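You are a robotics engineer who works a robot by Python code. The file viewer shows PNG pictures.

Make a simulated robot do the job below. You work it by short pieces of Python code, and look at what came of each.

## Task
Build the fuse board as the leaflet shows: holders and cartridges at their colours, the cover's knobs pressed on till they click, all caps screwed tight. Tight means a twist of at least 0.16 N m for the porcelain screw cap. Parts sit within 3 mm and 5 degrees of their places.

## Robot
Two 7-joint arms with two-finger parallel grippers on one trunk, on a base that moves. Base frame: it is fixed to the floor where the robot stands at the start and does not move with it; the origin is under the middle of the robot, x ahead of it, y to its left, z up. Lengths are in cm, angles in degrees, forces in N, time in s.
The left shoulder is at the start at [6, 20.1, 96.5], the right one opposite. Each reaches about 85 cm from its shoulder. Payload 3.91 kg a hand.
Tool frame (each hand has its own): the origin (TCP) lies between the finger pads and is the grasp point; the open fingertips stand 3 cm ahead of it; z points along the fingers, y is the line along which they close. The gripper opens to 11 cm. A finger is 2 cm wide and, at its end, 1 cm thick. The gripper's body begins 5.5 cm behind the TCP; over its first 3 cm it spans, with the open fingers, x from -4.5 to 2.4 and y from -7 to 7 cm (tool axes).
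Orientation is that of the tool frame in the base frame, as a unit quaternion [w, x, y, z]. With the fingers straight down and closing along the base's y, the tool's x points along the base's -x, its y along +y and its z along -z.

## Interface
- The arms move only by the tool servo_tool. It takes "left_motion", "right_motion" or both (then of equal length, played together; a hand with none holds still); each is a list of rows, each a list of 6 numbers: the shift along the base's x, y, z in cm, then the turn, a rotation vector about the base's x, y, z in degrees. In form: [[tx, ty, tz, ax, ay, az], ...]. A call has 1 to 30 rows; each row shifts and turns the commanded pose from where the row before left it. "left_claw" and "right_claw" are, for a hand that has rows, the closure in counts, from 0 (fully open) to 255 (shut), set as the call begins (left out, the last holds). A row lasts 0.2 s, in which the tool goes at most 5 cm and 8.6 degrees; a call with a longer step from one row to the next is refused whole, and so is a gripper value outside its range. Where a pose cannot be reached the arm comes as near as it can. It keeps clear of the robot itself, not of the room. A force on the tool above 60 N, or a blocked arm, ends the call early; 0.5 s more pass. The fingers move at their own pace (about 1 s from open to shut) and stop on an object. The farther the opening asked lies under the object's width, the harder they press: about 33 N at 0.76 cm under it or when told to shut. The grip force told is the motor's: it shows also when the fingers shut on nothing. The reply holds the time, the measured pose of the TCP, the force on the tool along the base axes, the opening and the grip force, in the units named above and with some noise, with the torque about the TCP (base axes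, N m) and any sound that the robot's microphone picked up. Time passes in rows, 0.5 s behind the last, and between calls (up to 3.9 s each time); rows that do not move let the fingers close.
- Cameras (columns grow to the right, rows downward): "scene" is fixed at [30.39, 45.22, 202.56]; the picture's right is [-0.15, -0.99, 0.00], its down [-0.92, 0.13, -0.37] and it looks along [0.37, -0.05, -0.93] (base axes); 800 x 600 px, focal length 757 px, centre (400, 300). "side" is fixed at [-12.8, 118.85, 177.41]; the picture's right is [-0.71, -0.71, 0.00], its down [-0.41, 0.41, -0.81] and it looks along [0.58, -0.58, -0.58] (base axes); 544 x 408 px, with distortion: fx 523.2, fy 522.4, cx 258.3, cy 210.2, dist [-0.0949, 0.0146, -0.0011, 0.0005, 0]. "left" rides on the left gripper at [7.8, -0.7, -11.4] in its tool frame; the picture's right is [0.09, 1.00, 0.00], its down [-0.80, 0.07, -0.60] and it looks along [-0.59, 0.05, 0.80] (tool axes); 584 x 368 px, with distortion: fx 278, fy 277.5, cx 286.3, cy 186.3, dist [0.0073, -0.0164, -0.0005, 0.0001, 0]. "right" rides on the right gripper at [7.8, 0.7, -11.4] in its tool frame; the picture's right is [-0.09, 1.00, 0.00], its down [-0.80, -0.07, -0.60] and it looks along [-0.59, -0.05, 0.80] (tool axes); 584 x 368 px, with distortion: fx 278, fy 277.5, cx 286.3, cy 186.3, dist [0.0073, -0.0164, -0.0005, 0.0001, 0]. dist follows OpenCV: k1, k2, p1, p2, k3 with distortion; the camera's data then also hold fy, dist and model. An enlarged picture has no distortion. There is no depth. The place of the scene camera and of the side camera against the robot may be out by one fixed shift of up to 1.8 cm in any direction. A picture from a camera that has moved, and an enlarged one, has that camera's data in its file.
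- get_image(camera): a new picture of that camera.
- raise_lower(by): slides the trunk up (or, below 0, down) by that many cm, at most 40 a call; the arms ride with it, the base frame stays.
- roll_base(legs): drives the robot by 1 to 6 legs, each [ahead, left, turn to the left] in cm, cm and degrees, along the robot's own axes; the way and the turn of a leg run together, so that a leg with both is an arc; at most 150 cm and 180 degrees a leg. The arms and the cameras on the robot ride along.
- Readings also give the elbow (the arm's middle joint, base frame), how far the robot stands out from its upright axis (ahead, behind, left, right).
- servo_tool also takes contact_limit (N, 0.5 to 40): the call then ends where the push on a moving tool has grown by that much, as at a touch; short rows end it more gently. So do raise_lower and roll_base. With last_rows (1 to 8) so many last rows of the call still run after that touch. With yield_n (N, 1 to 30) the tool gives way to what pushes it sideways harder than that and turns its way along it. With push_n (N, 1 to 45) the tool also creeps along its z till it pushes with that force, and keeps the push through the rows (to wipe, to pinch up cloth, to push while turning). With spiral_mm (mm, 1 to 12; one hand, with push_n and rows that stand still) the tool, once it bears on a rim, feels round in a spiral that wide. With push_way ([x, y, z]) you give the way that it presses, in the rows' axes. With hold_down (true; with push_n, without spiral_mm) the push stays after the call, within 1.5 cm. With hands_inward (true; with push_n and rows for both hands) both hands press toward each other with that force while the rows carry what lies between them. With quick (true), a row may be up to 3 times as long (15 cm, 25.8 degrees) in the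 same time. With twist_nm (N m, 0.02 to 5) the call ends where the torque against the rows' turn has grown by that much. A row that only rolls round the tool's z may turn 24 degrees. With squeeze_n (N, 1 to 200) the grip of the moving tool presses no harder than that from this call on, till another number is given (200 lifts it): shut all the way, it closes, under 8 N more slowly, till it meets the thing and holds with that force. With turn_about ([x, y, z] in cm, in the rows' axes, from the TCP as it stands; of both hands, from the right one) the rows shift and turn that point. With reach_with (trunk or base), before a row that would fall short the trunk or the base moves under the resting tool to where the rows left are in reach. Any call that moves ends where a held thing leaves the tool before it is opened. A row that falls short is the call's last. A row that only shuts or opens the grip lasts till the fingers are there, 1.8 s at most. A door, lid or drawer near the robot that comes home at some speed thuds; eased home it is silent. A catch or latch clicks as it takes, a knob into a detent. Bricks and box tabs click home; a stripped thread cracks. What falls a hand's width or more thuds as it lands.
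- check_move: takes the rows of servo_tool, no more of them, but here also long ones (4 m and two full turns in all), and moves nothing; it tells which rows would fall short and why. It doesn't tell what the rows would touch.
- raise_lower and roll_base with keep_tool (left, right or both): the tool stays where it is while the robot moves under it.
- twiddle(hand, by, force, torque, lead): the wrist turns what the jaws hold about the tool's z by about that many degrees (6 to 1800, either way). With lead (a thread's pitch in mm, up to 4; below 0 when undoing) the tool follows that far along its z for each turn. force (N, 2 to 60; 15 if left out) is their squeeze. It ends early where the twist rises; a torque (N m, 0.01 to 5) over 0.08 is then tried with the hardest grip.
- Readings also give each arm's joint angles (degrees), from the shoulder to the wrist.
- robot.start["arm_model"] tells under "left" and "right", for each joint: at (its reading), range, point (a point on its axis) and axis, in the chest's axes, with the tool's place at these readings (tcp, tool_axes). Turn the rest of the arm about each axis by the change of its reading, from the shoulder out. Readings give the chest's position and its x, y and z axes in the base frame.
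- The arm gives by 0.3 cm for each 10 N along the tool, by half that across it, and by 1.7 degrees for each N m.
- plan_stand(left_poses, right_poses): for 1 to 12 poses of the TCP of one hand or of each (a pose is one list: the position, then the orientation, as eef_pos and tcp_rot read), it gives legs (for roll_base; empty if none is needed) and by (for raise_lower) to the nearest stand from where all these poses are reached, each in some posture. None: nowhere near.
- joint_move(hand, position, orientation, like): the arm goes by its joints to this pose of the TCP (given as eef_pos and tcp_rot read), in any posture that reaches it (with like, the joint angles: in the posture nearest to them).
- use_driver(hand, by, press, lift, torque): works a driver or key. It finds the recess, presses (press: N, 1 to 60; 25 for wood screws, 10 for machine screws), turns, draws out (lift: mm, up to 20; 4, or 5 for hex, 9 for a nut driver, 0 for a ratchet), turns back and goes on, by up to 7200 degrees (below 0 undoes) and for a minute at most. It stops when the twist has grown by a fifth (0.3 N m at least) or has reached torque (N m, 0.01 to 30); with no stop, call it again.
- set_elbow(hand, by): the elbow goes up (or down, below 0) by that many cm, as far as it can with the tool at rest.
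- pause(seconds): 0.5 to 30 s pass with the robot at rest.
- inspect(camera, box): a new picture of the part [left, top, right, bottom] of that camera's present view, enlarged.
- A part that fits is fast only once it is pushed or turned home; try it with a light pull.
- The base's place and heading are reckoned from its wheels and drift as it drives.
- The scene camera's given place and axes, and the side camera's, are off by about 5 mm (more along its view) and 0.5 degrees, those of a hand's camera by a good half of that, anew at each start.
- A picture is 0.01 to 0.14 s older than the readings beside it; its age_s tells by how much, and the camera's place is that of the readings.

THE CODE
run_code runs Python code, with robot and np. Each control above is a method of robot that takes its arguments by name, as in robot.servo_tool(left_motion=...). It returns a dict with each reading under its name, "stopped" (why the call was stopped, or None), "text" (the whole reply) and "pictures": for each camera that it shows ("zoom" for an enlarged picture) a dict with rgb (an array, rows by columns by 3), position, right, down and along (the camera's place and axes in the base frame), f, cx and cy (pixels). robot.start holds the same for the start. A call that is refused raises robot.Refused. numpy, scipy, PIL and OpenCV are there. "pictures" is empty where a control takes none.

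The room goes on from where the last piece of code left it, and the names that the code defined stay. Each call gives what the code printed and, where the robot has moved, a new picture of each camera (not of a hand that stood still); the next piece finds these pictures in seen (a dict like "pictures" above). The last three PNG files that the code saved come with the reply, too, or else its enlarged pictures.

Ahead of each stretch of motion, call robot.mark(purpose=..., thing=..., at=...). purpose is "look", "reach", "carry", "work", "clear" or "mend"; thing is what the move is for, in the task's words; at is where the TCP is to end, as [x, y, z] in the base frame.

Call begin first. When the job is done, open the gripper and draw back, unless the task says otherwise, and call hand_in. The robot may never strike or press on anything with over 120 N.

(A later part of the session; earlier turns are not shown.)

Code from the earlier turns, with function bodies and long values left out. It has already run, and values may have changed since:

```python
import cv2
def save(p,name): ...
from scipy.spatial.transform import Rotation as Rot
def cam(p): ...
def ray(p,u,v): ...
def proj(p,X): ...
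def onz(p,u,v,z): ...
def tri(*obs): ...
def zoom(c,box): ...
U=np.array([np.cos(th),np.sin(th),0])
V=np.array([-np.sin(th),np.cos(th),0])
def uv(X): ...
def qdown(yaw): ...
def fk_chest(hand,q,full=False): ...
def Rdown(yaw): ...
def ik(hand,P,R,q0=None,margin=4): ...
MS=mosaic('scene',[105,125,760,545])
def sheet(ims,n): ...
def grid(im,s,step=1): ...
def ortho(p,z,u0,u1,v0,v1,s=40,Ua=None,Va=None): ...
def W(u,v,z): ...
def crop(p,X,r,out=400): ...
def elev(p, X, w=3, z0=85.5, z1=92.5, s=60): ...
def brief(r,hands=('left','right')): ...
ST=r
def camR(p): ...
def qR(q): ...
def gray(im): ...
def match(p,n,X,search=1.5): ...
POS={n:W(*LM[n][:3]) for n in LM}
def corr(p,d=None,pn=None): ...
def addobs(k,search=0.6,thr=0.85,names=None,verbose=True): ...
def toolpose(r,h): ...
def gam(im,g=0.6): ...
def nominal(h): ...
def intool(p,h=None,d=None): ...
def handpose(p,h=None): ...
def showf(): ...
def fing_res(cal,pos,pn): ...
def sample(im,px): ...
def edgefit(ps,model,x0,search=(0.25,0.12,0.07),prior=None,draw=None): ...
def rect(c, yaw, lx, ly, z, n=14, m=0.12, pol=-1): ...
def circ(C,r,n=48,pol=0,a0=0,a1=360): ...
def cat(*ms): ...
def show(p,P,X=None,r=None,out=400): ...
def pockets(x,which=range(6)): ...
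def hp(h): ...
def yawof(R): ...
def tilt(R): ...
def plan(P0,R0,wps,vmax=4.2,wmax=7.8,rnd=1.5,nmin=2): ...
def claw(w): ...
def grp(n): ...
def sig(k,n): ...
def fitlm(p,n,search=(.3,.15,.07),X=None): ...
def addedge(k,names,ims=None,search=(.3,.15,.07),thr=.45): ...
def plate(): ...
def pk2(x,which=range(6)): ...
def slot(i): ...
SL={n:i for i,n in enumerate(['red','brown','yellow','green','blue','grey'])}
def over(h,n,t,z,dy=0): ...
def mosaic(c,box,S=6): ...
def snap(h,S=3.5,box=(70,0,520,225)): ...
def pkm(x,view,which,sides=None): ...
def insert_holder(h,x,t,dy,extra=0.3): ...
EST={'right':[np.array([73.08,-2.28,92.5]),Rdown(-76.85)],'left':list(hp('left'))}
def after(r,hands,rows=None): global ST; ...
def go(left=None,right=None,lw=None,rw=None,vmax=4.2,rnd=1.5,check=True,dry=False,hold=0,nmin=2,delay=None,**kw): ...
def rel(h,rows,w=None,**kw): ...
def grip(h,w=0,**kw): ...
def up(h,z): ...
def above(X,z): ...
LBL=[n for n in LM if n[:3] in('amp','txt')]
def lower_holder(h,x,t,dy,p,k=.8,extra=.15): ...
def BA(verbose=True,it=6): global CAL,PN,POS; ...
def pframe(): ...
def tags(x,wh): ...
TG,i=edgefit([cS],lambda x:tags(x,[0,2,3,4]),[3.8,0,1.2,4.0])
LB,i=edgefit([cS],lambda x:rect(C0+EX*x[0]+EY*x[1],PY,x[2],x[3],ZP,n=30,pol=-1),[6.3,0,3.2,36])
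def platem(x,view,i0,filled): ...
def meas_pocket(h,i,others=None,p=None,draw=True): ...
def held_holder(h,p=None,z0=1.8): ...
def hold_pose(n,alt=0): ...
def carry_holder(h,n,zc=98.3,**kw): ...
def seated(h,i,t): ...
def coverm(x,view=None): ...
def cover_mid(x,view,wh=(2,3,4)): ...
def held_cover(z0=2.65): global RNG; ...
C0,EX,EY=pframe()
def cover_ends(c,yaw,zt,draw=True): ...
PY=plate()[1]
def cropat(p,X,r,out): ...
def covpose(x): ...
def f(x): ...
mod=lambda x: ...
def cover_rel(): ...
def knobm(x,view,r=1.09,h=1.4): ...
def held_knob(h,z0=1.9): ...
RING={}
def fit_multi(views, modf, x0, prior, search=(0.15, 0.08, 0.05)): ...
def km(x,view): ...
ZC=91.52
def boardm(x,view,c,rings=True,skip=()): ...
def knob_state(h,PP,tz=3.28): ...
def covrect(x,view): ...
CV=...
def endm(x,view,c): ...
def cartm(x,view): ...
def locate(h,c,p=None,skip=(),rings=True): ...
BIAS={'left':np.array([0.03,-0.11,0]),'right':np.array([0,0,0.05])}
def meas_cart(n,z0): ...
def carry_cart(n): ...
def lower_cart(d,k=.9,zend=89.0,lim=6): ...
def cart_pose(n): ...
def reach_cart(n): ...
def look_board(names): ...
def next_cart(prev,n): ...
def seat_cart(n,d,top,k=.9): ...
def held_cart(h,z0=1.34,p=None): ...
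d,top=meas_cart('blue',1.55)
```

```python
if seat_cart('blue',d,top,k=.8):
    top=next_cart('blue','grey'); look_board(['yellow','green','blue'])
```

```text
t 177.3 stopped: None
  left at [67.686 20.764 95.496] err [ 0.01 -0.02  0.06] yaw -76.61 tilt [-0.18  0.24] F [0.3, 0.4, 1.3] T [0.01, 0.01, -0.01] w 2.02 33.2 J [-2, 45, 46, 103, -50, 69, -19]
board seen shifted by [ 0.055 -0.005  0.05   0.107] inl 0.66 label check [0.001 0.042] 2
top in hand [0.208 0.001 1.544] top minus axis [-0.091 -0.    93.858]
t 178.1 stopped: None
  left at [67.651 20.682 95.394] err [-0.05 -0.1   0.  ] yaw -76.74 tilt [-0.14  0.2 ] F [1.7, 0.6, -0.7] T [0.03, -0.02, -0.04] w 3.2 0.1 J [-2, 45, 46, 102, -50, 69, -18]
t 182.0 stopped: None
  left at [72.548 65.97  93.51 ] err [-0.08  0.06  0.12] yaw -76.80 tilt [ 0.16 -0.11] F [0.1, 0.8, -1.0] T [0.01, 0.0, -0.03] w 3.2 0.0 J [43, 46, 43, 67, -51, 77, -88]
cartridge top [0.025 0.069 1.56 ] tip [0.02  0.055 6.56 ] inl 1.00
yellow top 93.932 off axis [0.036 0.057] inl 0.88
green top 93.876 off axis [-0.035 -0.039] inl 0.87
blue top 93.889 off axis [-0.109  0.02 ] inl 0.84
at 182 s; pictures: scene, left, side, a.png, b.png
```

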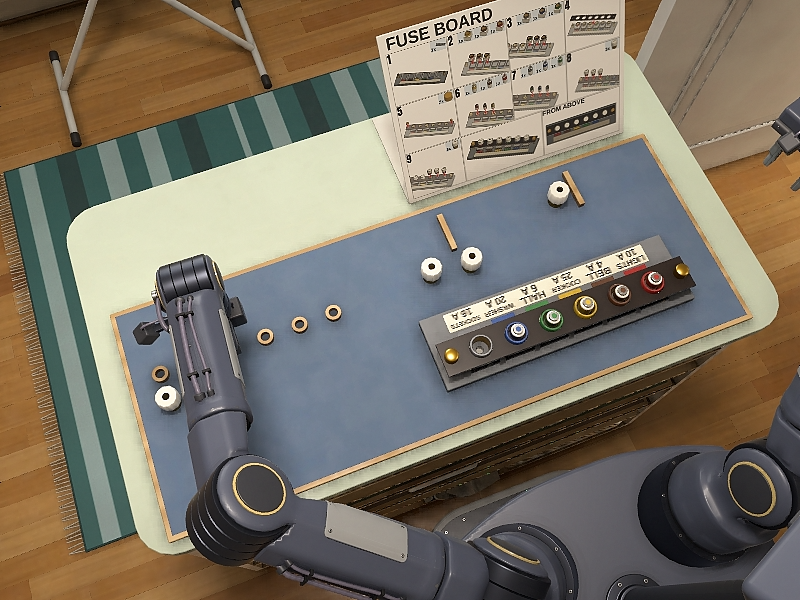

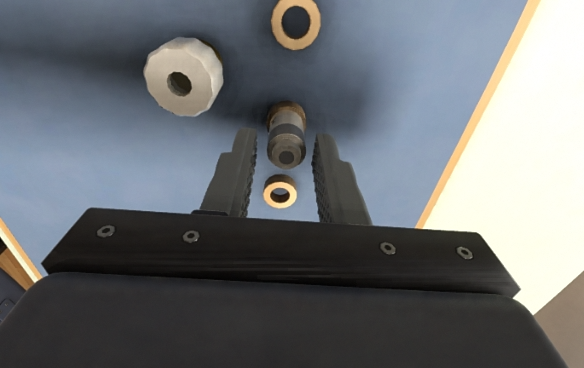

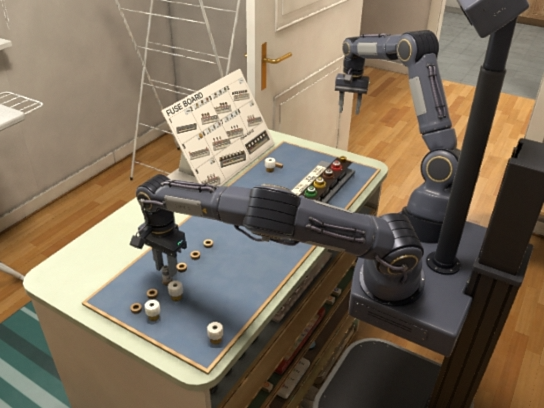

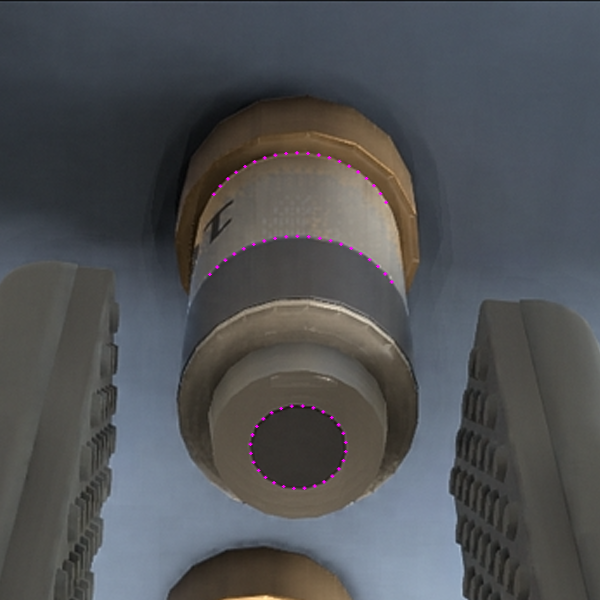

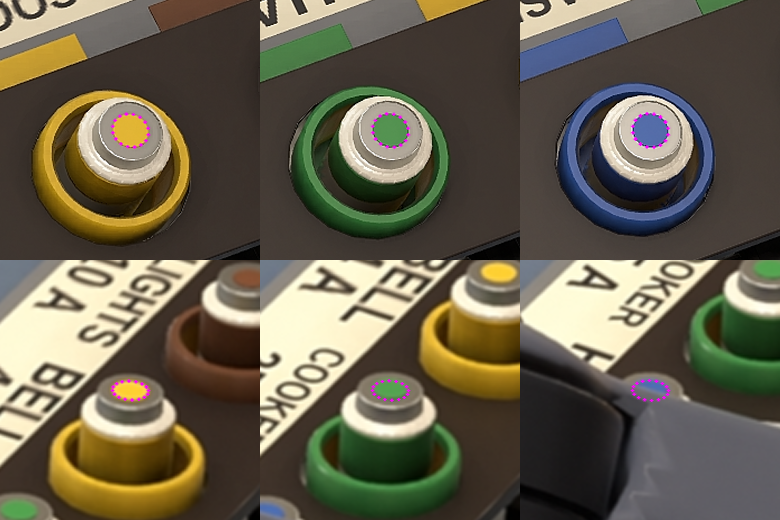

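```python
BIAS['left']=np.array([0.03,-0.06,0])
d,top=carry_cart('grey')
```

```text
t 182.8 stopped: None
  left at [72.562 65.963 93.475] err [-0.05  0.04  0.01] yaw -76.68 tilt [ 0.23 -0.16] F [0.5, 0.1, 0.3] T [0.0, -0.03, 0.01] w 2.01 32.8 J [43, 46, 43, 67, -50, 77, -88]
cartridge top [-0.028  0.016  1.578] tip [-0.033 -0.026  6.578] inl 1.00
t 186.9 stopped: None
  left at [66.348 26.853 97.94 ] err [ 0.    0.03 -0.12] yaw -76.78 tilt [ 0.2  -0.08] F [-1.0, -0.2, -0.6] T [0.02, -0.02, 0.0] w 2.01 32.8 J [9, 36, 49, 107, -46, 70, -28]
board seen shifted by [ 0.073 -0.131  0.028  0.019] inl 0.70 label check [-0.002  0.011] 2
cartridge top [-0.021  0.014  1.561] tip [-0.026 -0.023  6.561] inl 0.99
tip minus holder axis [-0.043  0.039 91.33 ] top minus axis [-0.026  0.06  96.33 ]
at 187 s; pictures: scene, left, side, a.png
```

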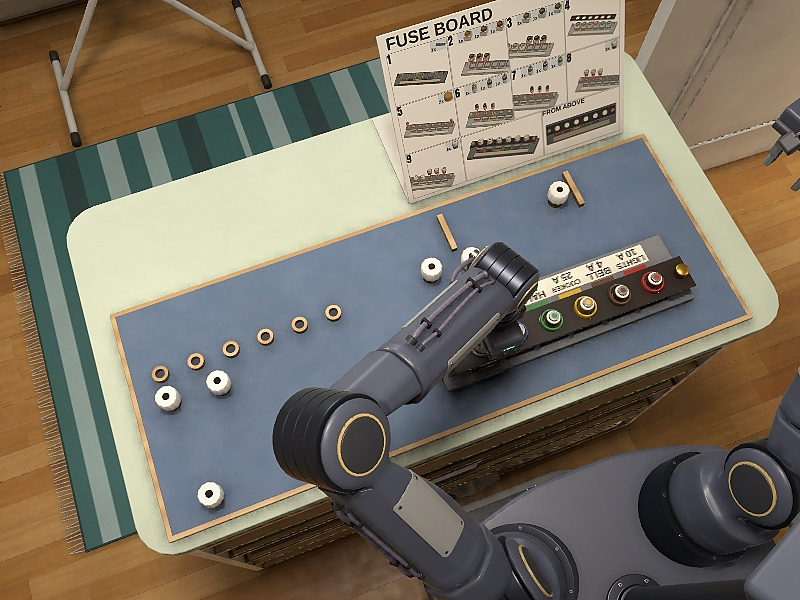

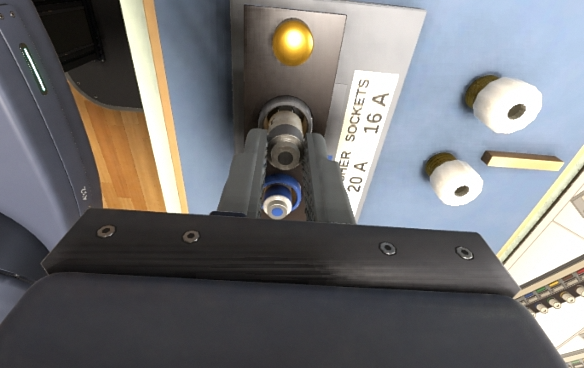

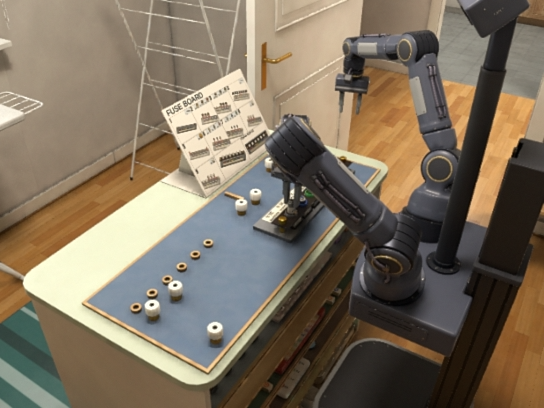

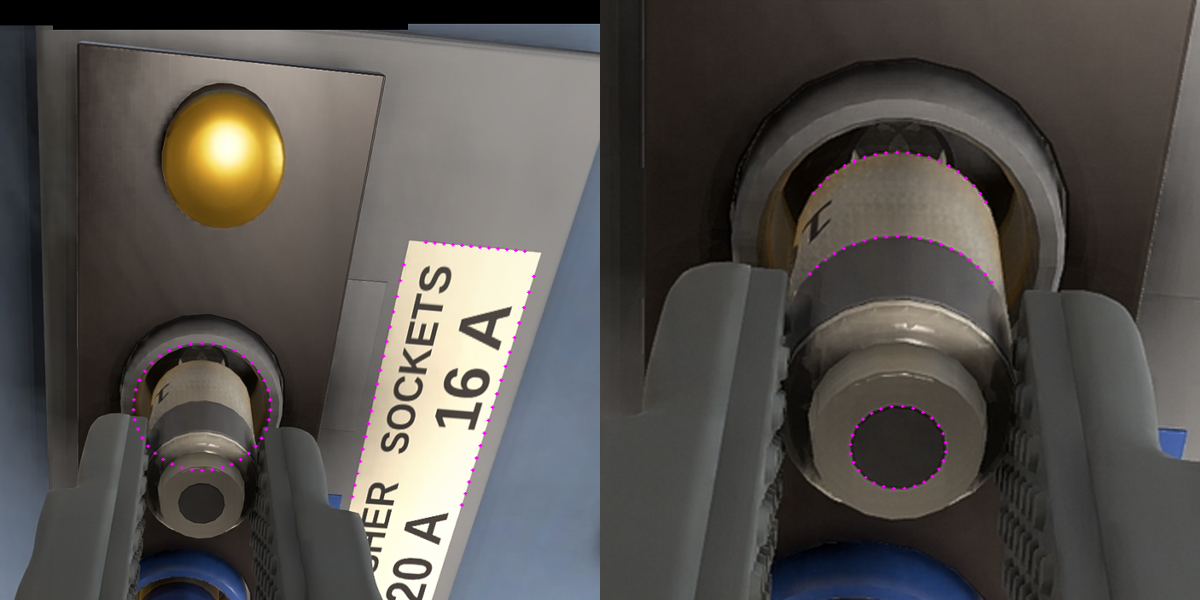

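```python
ok=seat_cart('grey',d,top,k=.8); print(ok)
CAP={}; ims=[]; cS=corr(MS)
for n in 'ABCDEF':
    X=POS['cap'+n]; im=cv2.GaussianBlur(cS['rgb'].astype(np.float32).mean(2),(0,0),.8); a=np.radians(np.arange(0,360,1.)); rr=np.linspace(1.5,1.85,36)
    P=X+np.stack([np.cos(a)[:,None]*rr,np.sin(a)[:,None]*rr,0*a[:,None]*rr-.05],2); I=sample(im,proj(cS,P.reshape(-1,3)).reshape(360,36,2)); r=rr[(-np.gradient(I,axis=1)).argmax(1)]
    v=cS['position']-X; far=np.cos(a-np.arctan2(v[1],v[0]))<0; A=np.stack([np.ones(360),np.cos(a),np.sin(a),np.cos(12*a),np.sin(12*a)],1); c=np.linalg.lstsq(A[far],r[far],rcond=None)[0]
    ph=np.degrees(np.arctan2(c[4],c[3]))/12%30; CAP[n]=(X.copy(),(ph+15)%30); print(n,X,uv(X),'r %.2f amp %.3f corner at %.1f'%(c[0],np.hypot(c[3],c[4]),ph))
    b=np.radians(ph+30*np.arange(12)); ims.append(show(cS,X+1.72*np.stack([np.cos(b),np.sin(b),0*b],1),r=2.8,out=380))
save(sheet(ims,3),'b.png')
```

```text
t 188.7 stopped: None
  left at [66.31  26.898 95.431] err [-0.07  0.1  -0.16] yaw -76.82 tilt [ 0.14 -0.13] F [-0.7, -0.4, 2.6] T [0.0, 0.03, 0.0] w 2.01 33.6 J [10, 39, 48, 109, -49, 67, -26]
board seen shifted by [ 0.028 -0.139 -0.089  0.07 ] inl 0.64 label check [-0.003  0.003] 2
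top in hand [-0.02   0.014  1.561] top minus axis [ 0.013  0.068 93.891]
True
A [65.147 75.604 90.944] [80.174 59.432 90.944] r 1.67 amp 0.031 corner at 14.2
B [66.586 67.772 90.942] [79.857 51.476 90.942] r 1.64 amp 0.030 corner at 29.1
C [81.098 32.257 90.949] [86.205 13.638 90.949] r 1.65 amp 0.030 corner at 0.6
D [82.081 25.386 90.95 ] [85.654  6.719 90.95 ] r 1.64 amp 0.028 corner at 19.9
E [92.378  8.446 90.959] [ 91.975 -12.069  90.959] r 1.70 amp 0.029 corner at 20.2
F [49.742 69.734 90.946] [63.856 57.093 90.946] r 1.64 amp 0.036 corner at 4.5
at 189 s; pictures: scene, left, side, a.png, b.png
```

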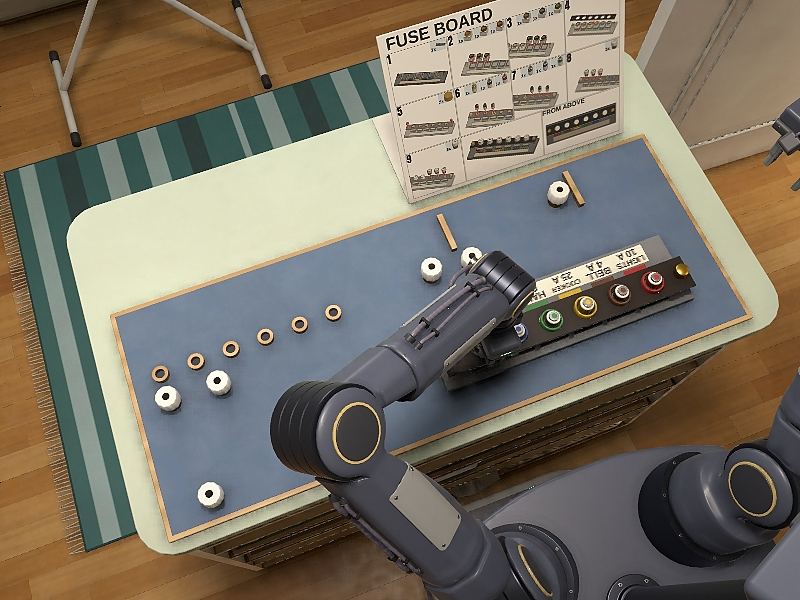

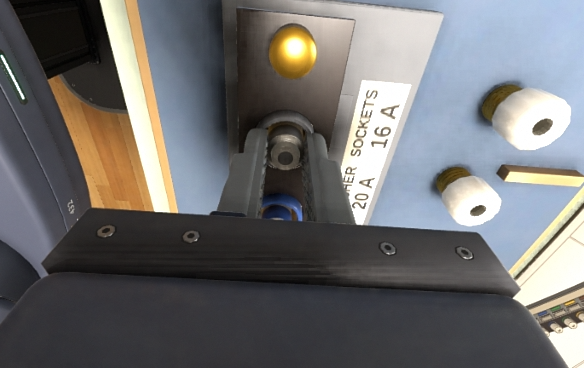

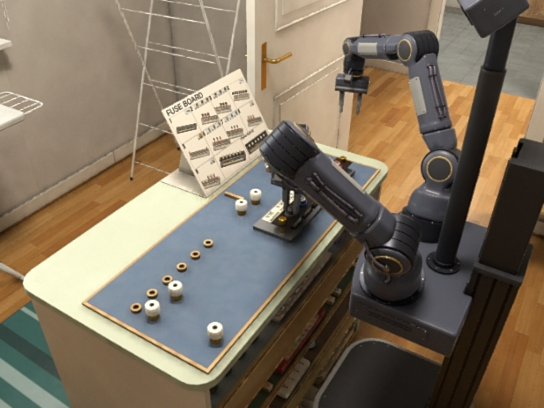

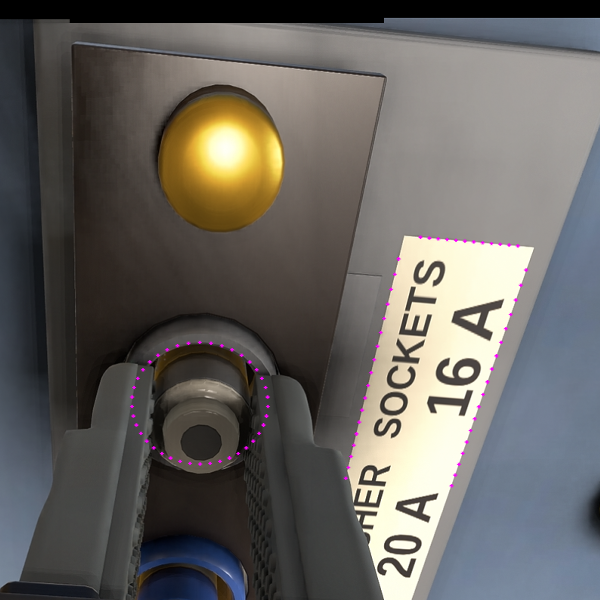

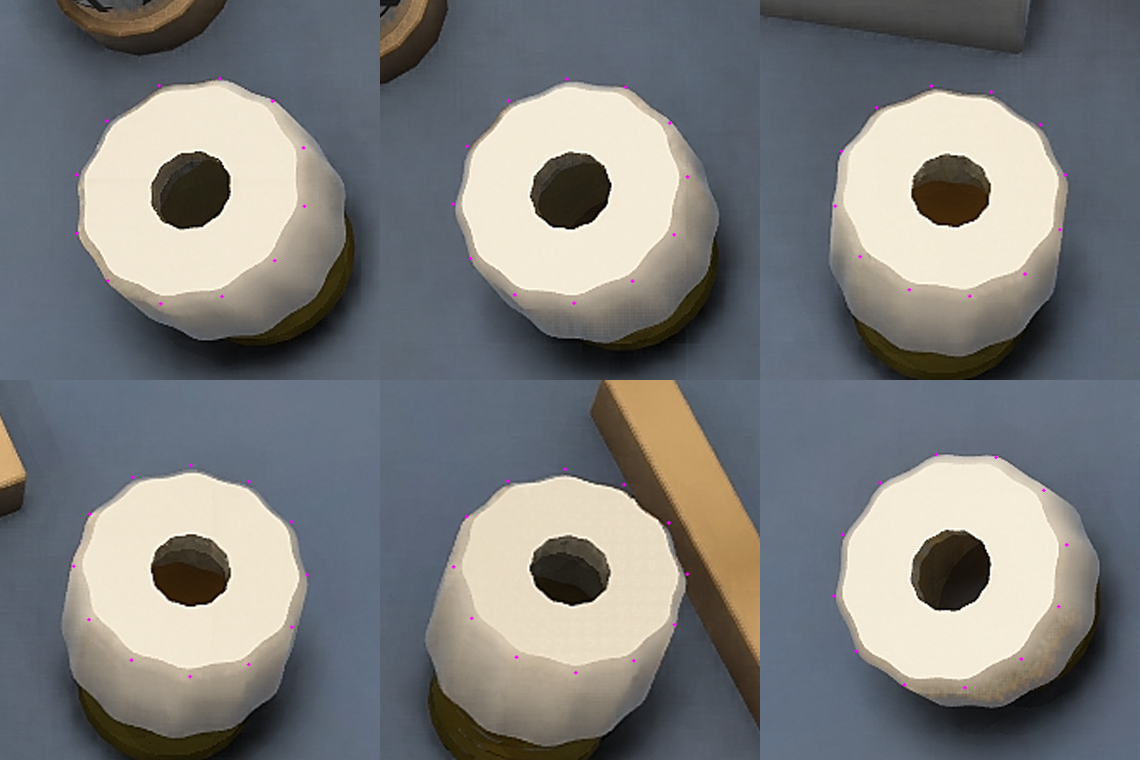

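```python
ZCAP=90.95
robot.mark(purpose='clear',thing='grey cartridge',at=above(EST['left'][0],99))
grip('left',4.7)
XB=CAP['B'][0]+[.03,-.08,0]; XE=np.r_[CAP['E'][0][:2],ZCAP+1.15]+[.05,0.03,.05]
robot.mark(purpose='reach',thing='screw cap',at=list(XE))
go(left=[up('left',99.3),(above(XB,99),44.1),(above(XB,96),44.1)],right=[(above(XE,97.5),5.2),(XE,5.2)],rnd=1.2,hold=1,delay={'right':6})
def capm(x,view):
    # x: top centre (3), lean of the foot (2), shape: hole r, thread r, thread length
    C=np.array(x[:3]); v=np.array(view['position'])-C; a=np.degrees(np.arctan2(v[1],v[0])); d=lambda z: C+np.array([x[3]*z/4.2,x[4]*z/4.2,-z])
    return cat(circ(C,CD[0],n=36,pol=1),circ(d(CD[2]),CD[1],n=18,pol=0,a0=a-40,a1=a+40))
CD=[.575,1.32,4.15]
p=zoom('right',[217,90,357,200])|{'cam':'right'}; q=corr(p); P,R=handpose(p,'right'); z0=.5*(EST['right'][0][2]+P[2])-ZCAP
x,i=fit_multi([q],lambda x,v:circ(x[:3],x[3],n=36,pol=1),[*(P+R@[0,0,z0]),.575],[1,1,.001,.05],(.3,.15,.07)); print(R.T@(x[:3]-P),x[3],i)
save(show(q,capm(np.r_[x[:3],0,0],q)[0],r=3,out=700),'a.png')
look_board(list(SL))
```

```text
t 189.9 stopped: None
  left at [66.358 26.879 95.424] err [-0.02  0.05 -0.05] yaw -76.84 tilt [ 0.09 -0.1 ] F [0.4, 0.0, 0.4] T [-0.04, 0.03, 0.02] w 4.69 0.1 J [10, 39, 48, 109, -49, 67, -25]
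t 194.9 stopped: None
  left at [66.747 67.581 95.815] err [ 0.13 -0.12 -0.15] yaw 43.90 tilt [-0.07 -0.03] F [-0.1, 0.7, -1.3] T [0.02, 0.01, 0.02] w 4.69 0.1 J [39, 33, 21, 75, -32, 69, 20]
  right at [92.455  8.351 92.391] err [ 0.04 -0.12  0.24] yaw 4.87 tilt [-0.05  0.08] F [-0.8, -0.3, 0.2] T [-0.01, 0.01, 0.0] w 4.68 0.1 J [-13, 54, -16, 62, -8, 66, 15]
[-0.03   0.21   1.362] 0.5717224625745778 0.825
red top 93.902 off axis [0.078 0.066] inl 0.84
brown top 93.901 off axis [-0.093  0.015] inl 0.87
yellow top 93.929 off axis [0.03  0.051] inl 0.73
green top 93.58 off axis [ 0.069 -0.118] inl 0.79
blue top 93.686 off axis [-0.043 -0.024] inl 0.67
grey top 94.067 off axis [-0.07   0.105] inl 0.70
at 195 s; pictures: scene, right, left, side, a.png, b.png
```

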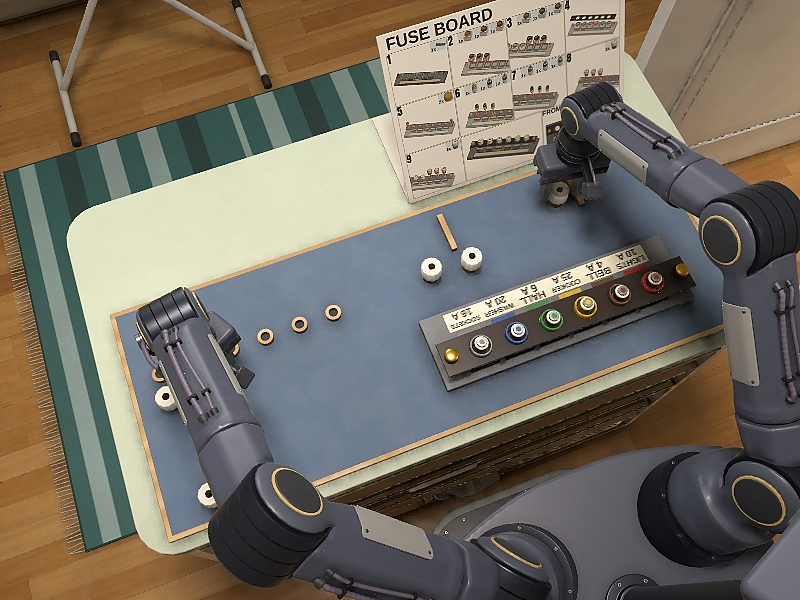

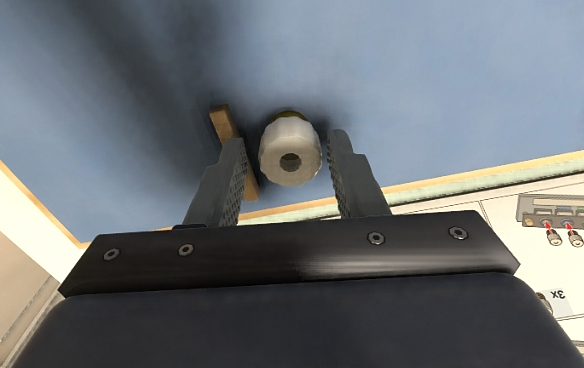

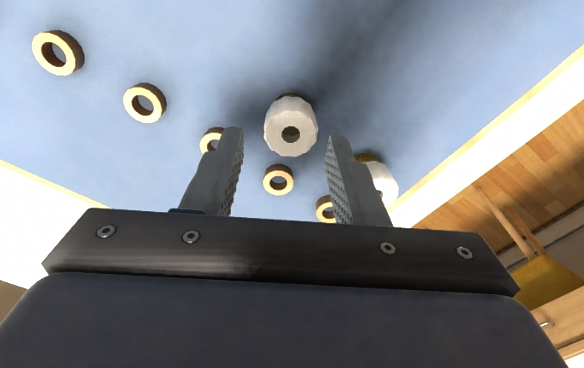

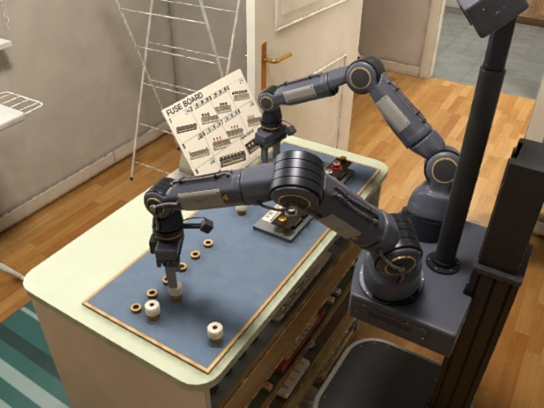

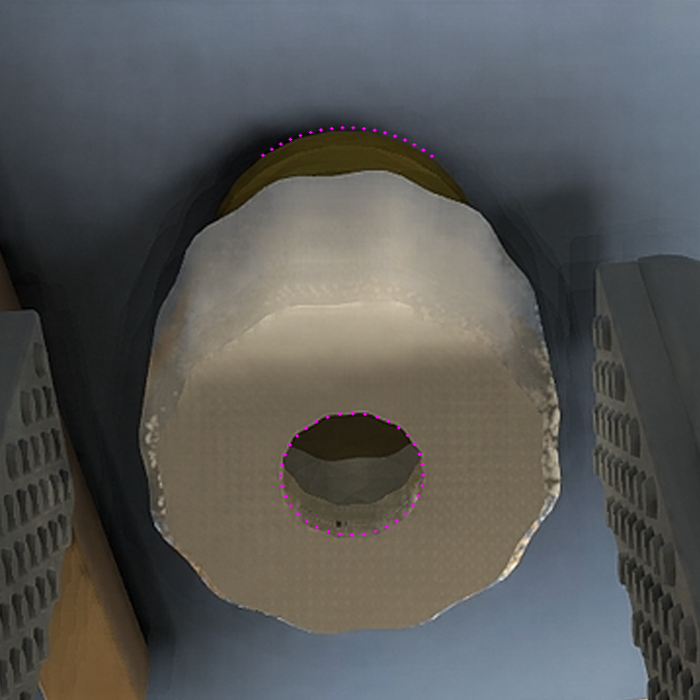

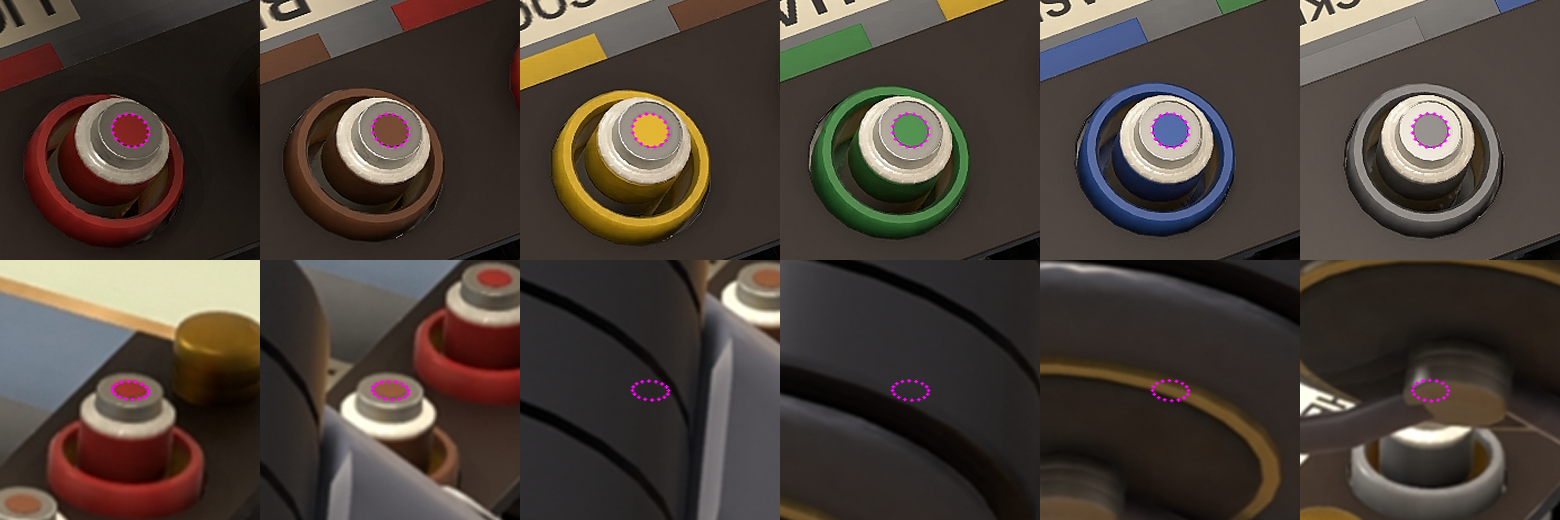

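```python
def held_cap(h,z0,zs=.06):
    p=zoom(h,[217,90,357,200])|{'cam':h}; q=corr(p); P,R=handpose(p,h); best=None
    for x0 in(-.2,0,.2):
        x,i=fit_multi([q],lambda x,v:circ(x[:3],CD[0],n=36,pol=1),[*(P+R@[x0,0,z0])],[1,1,.005],(.25,.12,.07))
        if best is None or i>best[1]: best=(x,i)
    x,i=fit_multi([q],capm,[*best[0],0,0],[1,1,zs,.1,.1],(.12,.07)); top=R.T@(x[:3]-P); foot=R.T@(x[:3]+[x[3],x[4],-4.2]-P)
    print('cap top',top,'foot',foot,'inl %.2f'%i); return top,foot,show(q,capm(x,q)[0],r=3,out=600)
e=R@[0,.2,0]
rel('right',[[e[0],e[1],-.15],[0]*3,[0]*3,[0]*3],w=0)
z0=.5*(EST['right'][0][2]+hp('right')[0][2])-ZCAP
top,foot,im=held_cap('right',z0,.01); save(im,'a.png')
```

```text
t 196.0 stopped: None
  right at [92.455  8.648 92.235] err [0.01 0.02 0.1 ] yaw 4.78 tilt [ 0.01 -0.08] F [1.4, -0.6, 2.1] T [0.04, -0.02, -0.01] w 3.38 32.4 J [-14, 54, -16, 62, -8, 66, 15]
cap top [ 0.006 -0.01   1.215] foot [-0.012 -0.021  5.415] inl 0.85
at 196 s; pictures: scene, right, side, a.png
```

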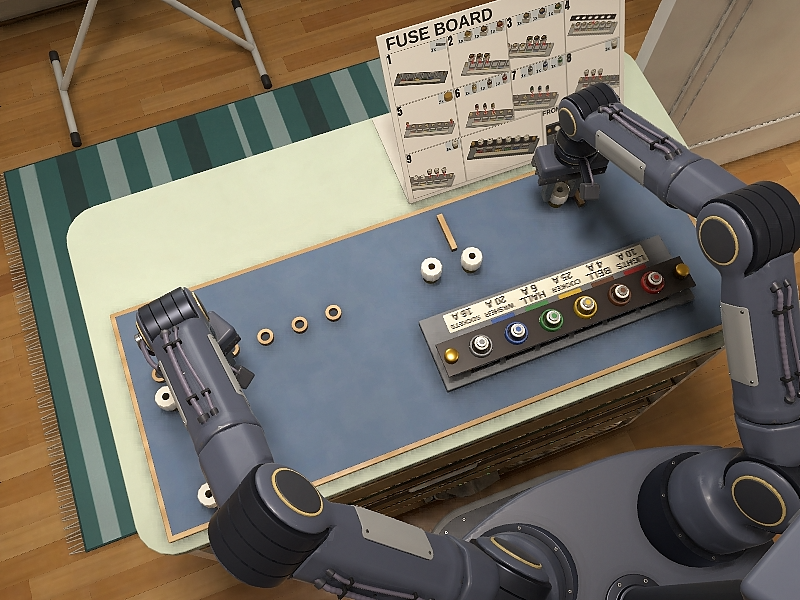

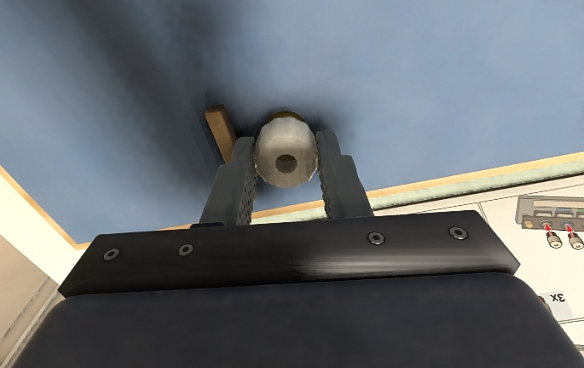

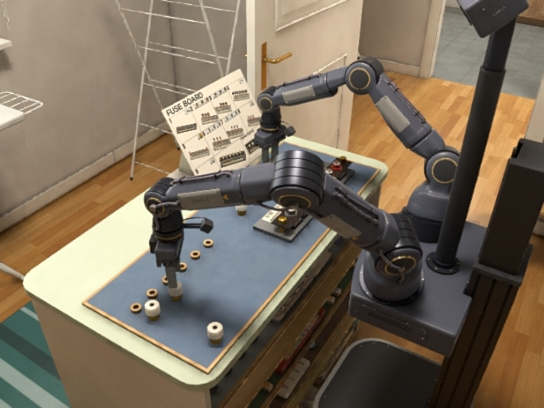

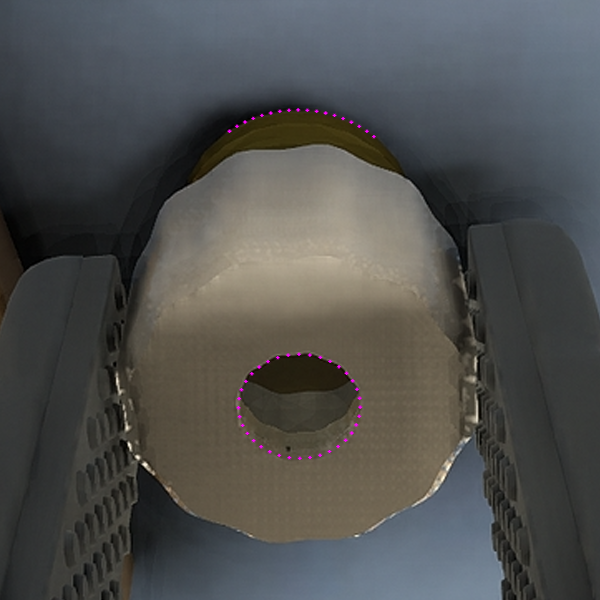

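```python
def visible(p,h,P,w):
    """points not hidden by the fingers, the held cap or the gripper's body"""
    Pt,R=handpose(p,h); L=(P-Pt)@R; c=nominal(h)[0]; ok=np.ones(len(P),bool)
    for z in np.linspace(-5.5,3,18):
        Q=c+(L-c)*((z-c[2])/(L[:,2]-c[2]))[:,None]; ok&=~((abs(Q[:,0])<1.25)&(abs(Q[:,1])<w/2+(1.25 if z>1.4 else 1.8)))
    for z in(1.2,2.4,3.6,5.4):
        Q=c+(L-c)*((z-c[2])/(L[:,2]-c[2]))[:,None]; ok&=np.hypot(Q[:,0],Q[:,1])>(1.9 if z<4 else 1.5)
    Q=c+(L-c)*((-5.5-c[2])/(L[:,2]-c[2]))[:,None]; ok&=Q[:,0]>2.6
    px=proj(corr(p),P); H,W_=p['rgb'].shape[:2]; ok&=(px[:,0]>25)&(px[:,0]<W_-25)&(px[:,1]>45)&(px[:,1]<H-25)
    return ok
def board_edges():
    zp=POS['amp0'][2]; out=[rect(C0+EX*LB[0]+EY*LB[1],PY,LB[2],LB[3],zp,n=120,m=.01,pol=-1)]
    P,N,pol=out[0]; k=np.r_[np.arange(240),np.arange(250,350,7),np.arange(370,470,7)]; out=[(P[k],N[k],pol[k])]
    for i in range(5):
        P,N,pol=rect(slot(i)+EX*TG[0]+EY*TG[1],PY,TG[2],TG[3],zp,n=8,pol=0); k=(P-C0)@EX>3.75; out.append((P[k],N[k],pol[k]))
    return cat(*out)
BE=board_edges()
def locate2(h,c,p=None,dots=(),w=3.4):
    p=p or snap(h,3.5,(40,0,550,225)); q=corr(p); c=np.array([c[0],c[1],0.]); P,N,pol=BE
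    ex=[circ([*RING[n],93.9],.415,n=24,pol=0) for n in dots]
    vw=np.array(q['position']); occl=lambda P: (vw+(P-vw)*((ZC-vw[2])/(P[:,2]-vw[2]))[:,None]-C0)@EX
    k=visible(p,h,P,w)&(np.linalg.norm((P-c)[:,:2],axis=1)<13)&(occl(P)>3.05); M=(P[k],N[k],pol[k])
    Pc,Nc,pc_=rect(CV[:2],CV[2],5.58,42.98,ZC,n=100,m=.01,pol=0); k=visible(p,h,Pc,w)&(np.linalg.norm((Pc-c)[:,:2],axis=1)<9)&((np.arange(400)<200)|(np.arange(400)%8==0))&(((vw-Pc)*Nc).sum(1)<0); M=cat(M,(Pc[k],Nc[k],pc_[k]))
    ms=[(n,match(q,n,POS[n],.5)) for n in LBL if np.linalg.norm((POS[n]-c)[:2])<12]; ms=[(n,m) for n,m in ms if m and m[1]>.93]
    d0=np.mean([U*m[2]+V*m[3] for n,m in ms],0) if ms else np.zeros(3)
    def mod(x):
        Rz=Rot.from_euler('z',x[3],degrees=True).as_matrix(); return (M[0]-c)@Rz.T+c+x[:3],M[1]@Rz.T,M[2]
    x,i=edgefit([q],mod,[d0[0],d0[1],0,0],(.12,.07,.05) if ms else (.3,.15,.07),prior=[.3,.3,.1,.2])
    Rz=Rot.from_euler('z',x[3],degrees=True).as_matrix(); chk=[match(q,n,Rz@(POS[n]-c)+c+x[:3],.4) for n,m in ms]; chk=np.array([m[2:] for m in chk if m])
    if len(chk): e=chk.mean(0); x[:3]+=(V*e[1]+U*e[0])*.6
    print('board seen shifted by',x,'inl %.2f'%i,len(M[0]),'label check',chk.mean(0).round(3) if len(chk) else None,len(chk))
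    return x,p,show(q,mod(x)[0],X=c+EX*2+[0,0,91],r=8.5,out=600)
def meas_cap(h,n,z0):
    x,p,im=locate2(h,RING[n]); top,foot,im2=held_cap(h,z0,.02); P,R=handpose(p,h); ax=np.r_[RING[n],0]+x[:3]
    d=P+R@foot-ax; print('foot minus holder axis',d,'top minus axis',P+R@top-ax); save(np.hstack([im,im2]),'a.png'); return d,top,foot
def carry_cap(h,n,yaw,top,foot,**kw):
    X=np.r_[RING[n],94.35+foot[2]]-Rdown(yaw)@[foot[0],foot[1],0]+BIAS[h]; robot.mark(purpose='carry',thing='screw cap',at=above(X,97))
    zc=95.9+foot[2]; y0=yawof(EST[h][1]); P=EST[h][0]
    go(**{h:[([P[0],P[1],zc],y0+.2*(yaw-y0)),(above(X,zc),yaw),(X,yaw)]},rnd=.8,hold=2,**kw)
    return meas_cap(h,n,top[2])
BIAS['right']=np.array([0,0,0.])
d,top,foot=carry_cap('right','red',103,top,foot)
```

```text
t 199.5 stopped: None
  right at [73.138 -2.477 99.56 ] err [ 0.05 -0.11 -0.21] yaw 102.75 tilt [-0.38 -0.06] F [0.2, 0.2, 0.1] T [-0.01, 0.03, 0.0] w 3.38 33.3 J [-3, 13, 0, 110, -23, 60, -75]
board seen shifted by [-0.072  0.199 -0.059 -0.07 ] inl 0.77 112 label check [0.012 0.001] 2
cap top [ 0.007 -0.007  1.205] foot [-0.006 -0.025  5.405] inl 0.88
foot minus holder axis [ 0.035 -0.373 94.234] top minus axis [ 0.048 -0.385 98.434]
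at 200 s; pictures: scene, right, side, a.png
```

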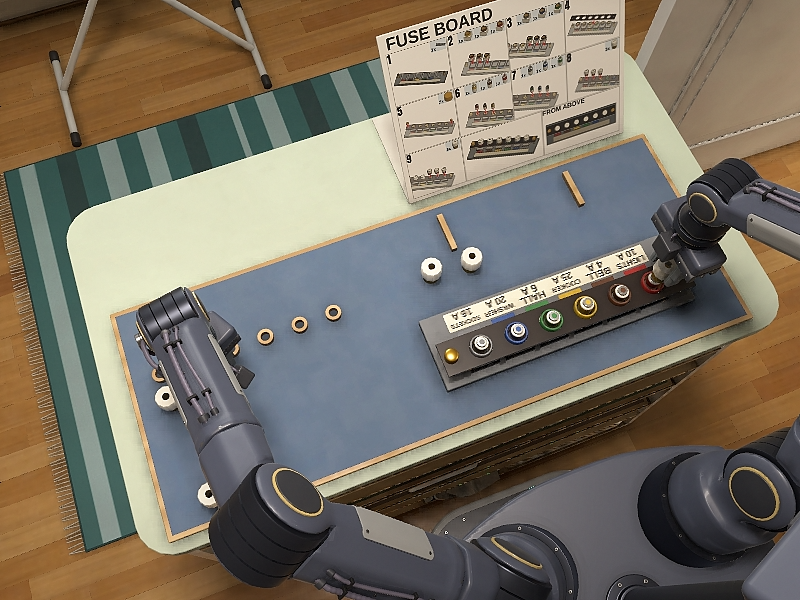

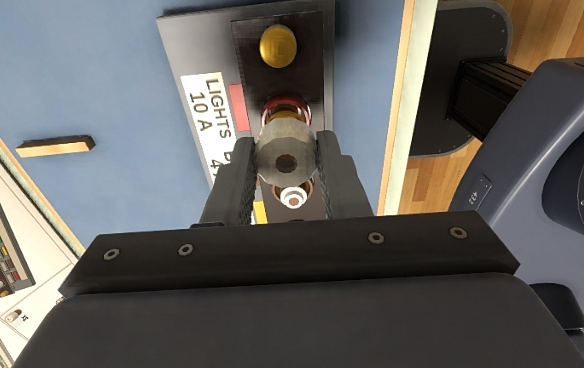

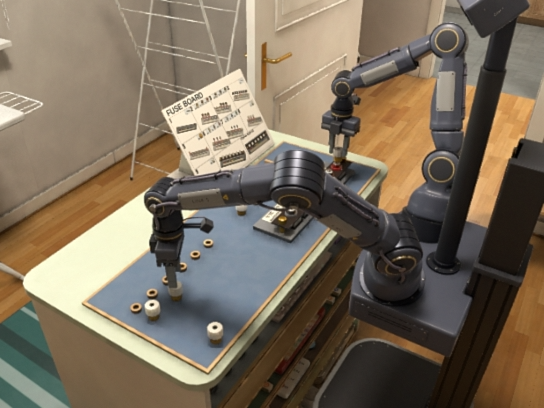

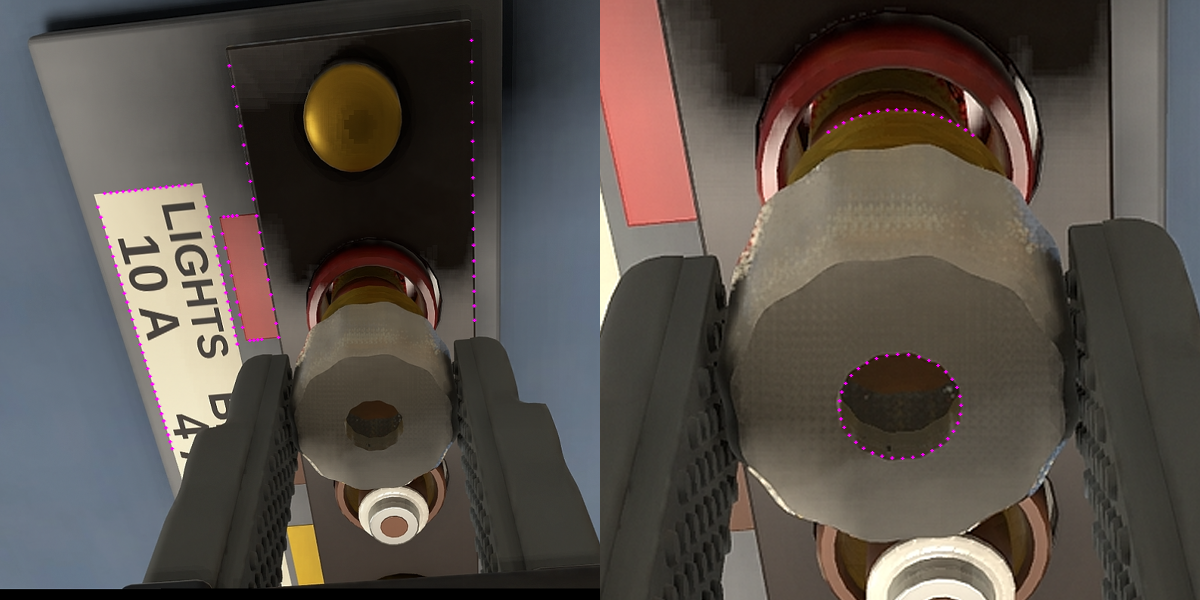

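```python
def lower_cap(h,d,k=.85,zend=91.0,lim=5):
    e=-d[:2]*k; dz=d[2]-zend-.6; n=int(np.ceil(dz/.35))
    return rel(h,[[e[0]*.6,e[1]*.6,-.2],[e[0]*.4,e[1]*.4,-.2],[0,0,-.2]]+[[0,0,-dz/n]]*n,contact_limit=lim)
lower_cap('right',d)
x,p,im=locate2('right',RING['red']); P,R=handpose(p,'right'); print('foot minus axis',P+R@foot-np.r_[RING['red'],0]-x[:3]); save(im,'a.png')
def side_zoom(n,z=94,cn='side'):
    w,h=(90,68) if cn=='side' else (133,100); X=np.r_[RING[n],z]; u,v=proj(corr(robot.start['pictures'][cn]|{'cam':cn}),X)[0]; return corr(zoom(cn,[u-w/2,v-h/2,u+w/2,v+h/2])|{'cam':cn})
save(grid(elev(side_zoom('red'),np.r_[RING['red'],0],4,90,98,70),70),'b.png')
```

```text
t 202.4 stopped: stopped in row 11 (right hand): the force on the tool changed by as much as was asked; the
  right at [72.935 -2.072 96.69 ] err [-0.13  0.02  0.24] yaw 102.52 tilt [-0.27 -0.03] F [0.0, -0.2, -0.7] T [-0.01, -0.05, 0.01] w 3.38 32.7 J [-3, 16, -1, 112, -24, 55, -73]
board seen shifted by [-0.126  0.183 -0.012 -0.129] inl 0.86 103 label check [ 0.014 -0.013] 2
foot minus axis [-0.036  0.105 91.278]
at 202 s; pictures: scene, right, side, a.png, b.png
```

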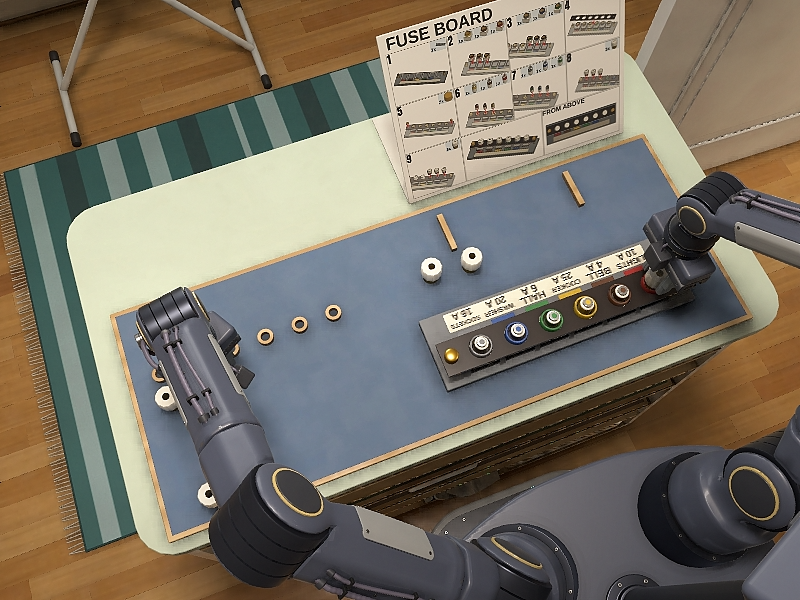

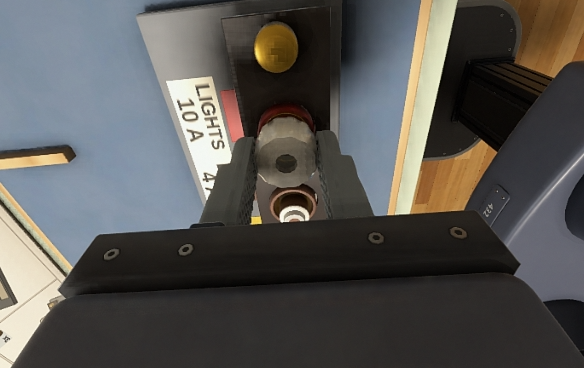

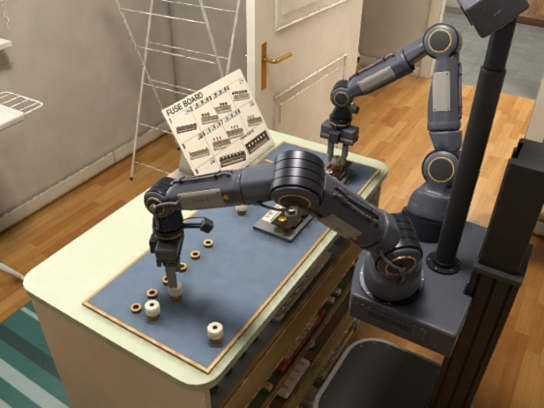

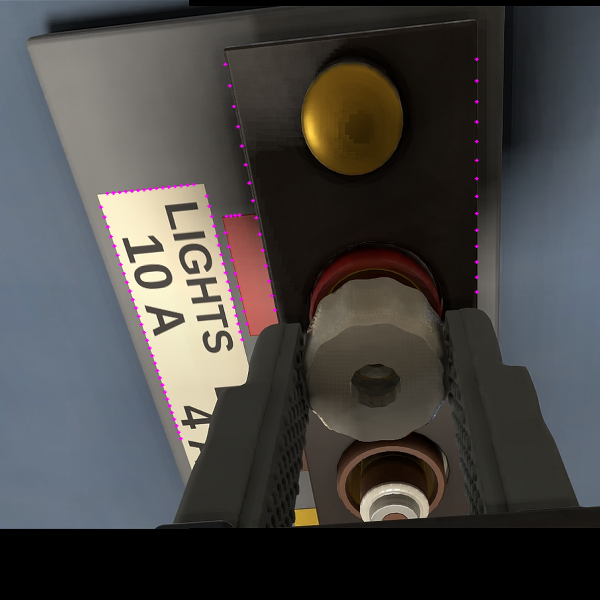

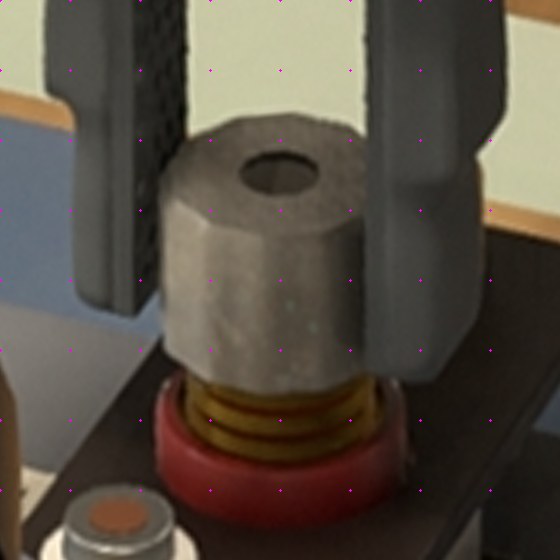

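```python
robot.mark(purpose='work',thing='screw cap',at=above(RING['red'],96.2))
rows=[[0,-.04,0,0,0,-8]]+[[0,0,0,0,0,-16]]*13+[[0,0,0,0,0,-9]]
r=rel('right',rows,push_n=5,twist_nm=0.2); print(r['text'])
def sync(h):
    P,R=hp(h); EST[h]=[(P+np.array(ST[h+'_eef_pos']))/2-np.array(ST[h+'_wrist_force'])*[.015,.015,.03],R]
sync('right')
save(grid(elev(side_zoom('red'),np.r_[RING['red'],0],4,90,98,70),70),'b.png')
```

```text
t 205.9 stopped: None
  right at [73.    -2.234 96.552] err [-0.05 -0.03 -0.23] yaw -122.23 tilt [-0.07 -0.62] F [-1.3, -5.3, 2.3] T [-0.24, -0.09, 0.07] w 3.38 32.9 J [-35, 20, -40, 112, -10, 51, 138]
t: 205.9
left_eef_pos: [66.8, 67.63, 95.89]
left_tcp_rot: [-0.001, -0.372, 0.928, -0.001]
left_wrist_force: [-0.9, -1.0, 0.4]
left_torque: [0.02, -0.02, -0.02]
left_grip_width: 4.69
left_grasp_force: 0.1
left_joint angles: [38.6, 32.7, 21.3, 75.1, -32.2, 69.5, 20.4]
left_elbow: [39.66, 56.13, 127.3]
right_eef_pos: [73.03, -2.28, 96.59]
right_tcp_rot: [0.004, 0.875, 0.483, -0.004]
right_wrist_force: [-1.3, -5.3, 2.3]
right_torque: [-0.24, -0.09, 0.07]
right_grip_width: 3.38
right_grasp_force: 32.9
right_joint angles: [-35.4, 20.5, -40.0, 112.4, -9.8, 51.2, 138.3]
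right_elbow: [49.47, -8.67, 136.76]
right joints allow a turn about the tool's z of: [100.0, -330.0]
trunk travel left (down, up): [-49.1, 9.9]
robot x, y, heading: [28.97, 11.93, 12.8]
stands out: [54.1, 28.7, 52.1, 29.8]
chest position: [28.98, 11.93, 104.82]
chest axes: [[0.9758, 0.2188, -0.0015], [-0.2188, 0.9758, -0.0002], [0.0014, 0.0005, 1.0]]
at 206 s; pictures: scene, right, side, b.png
```

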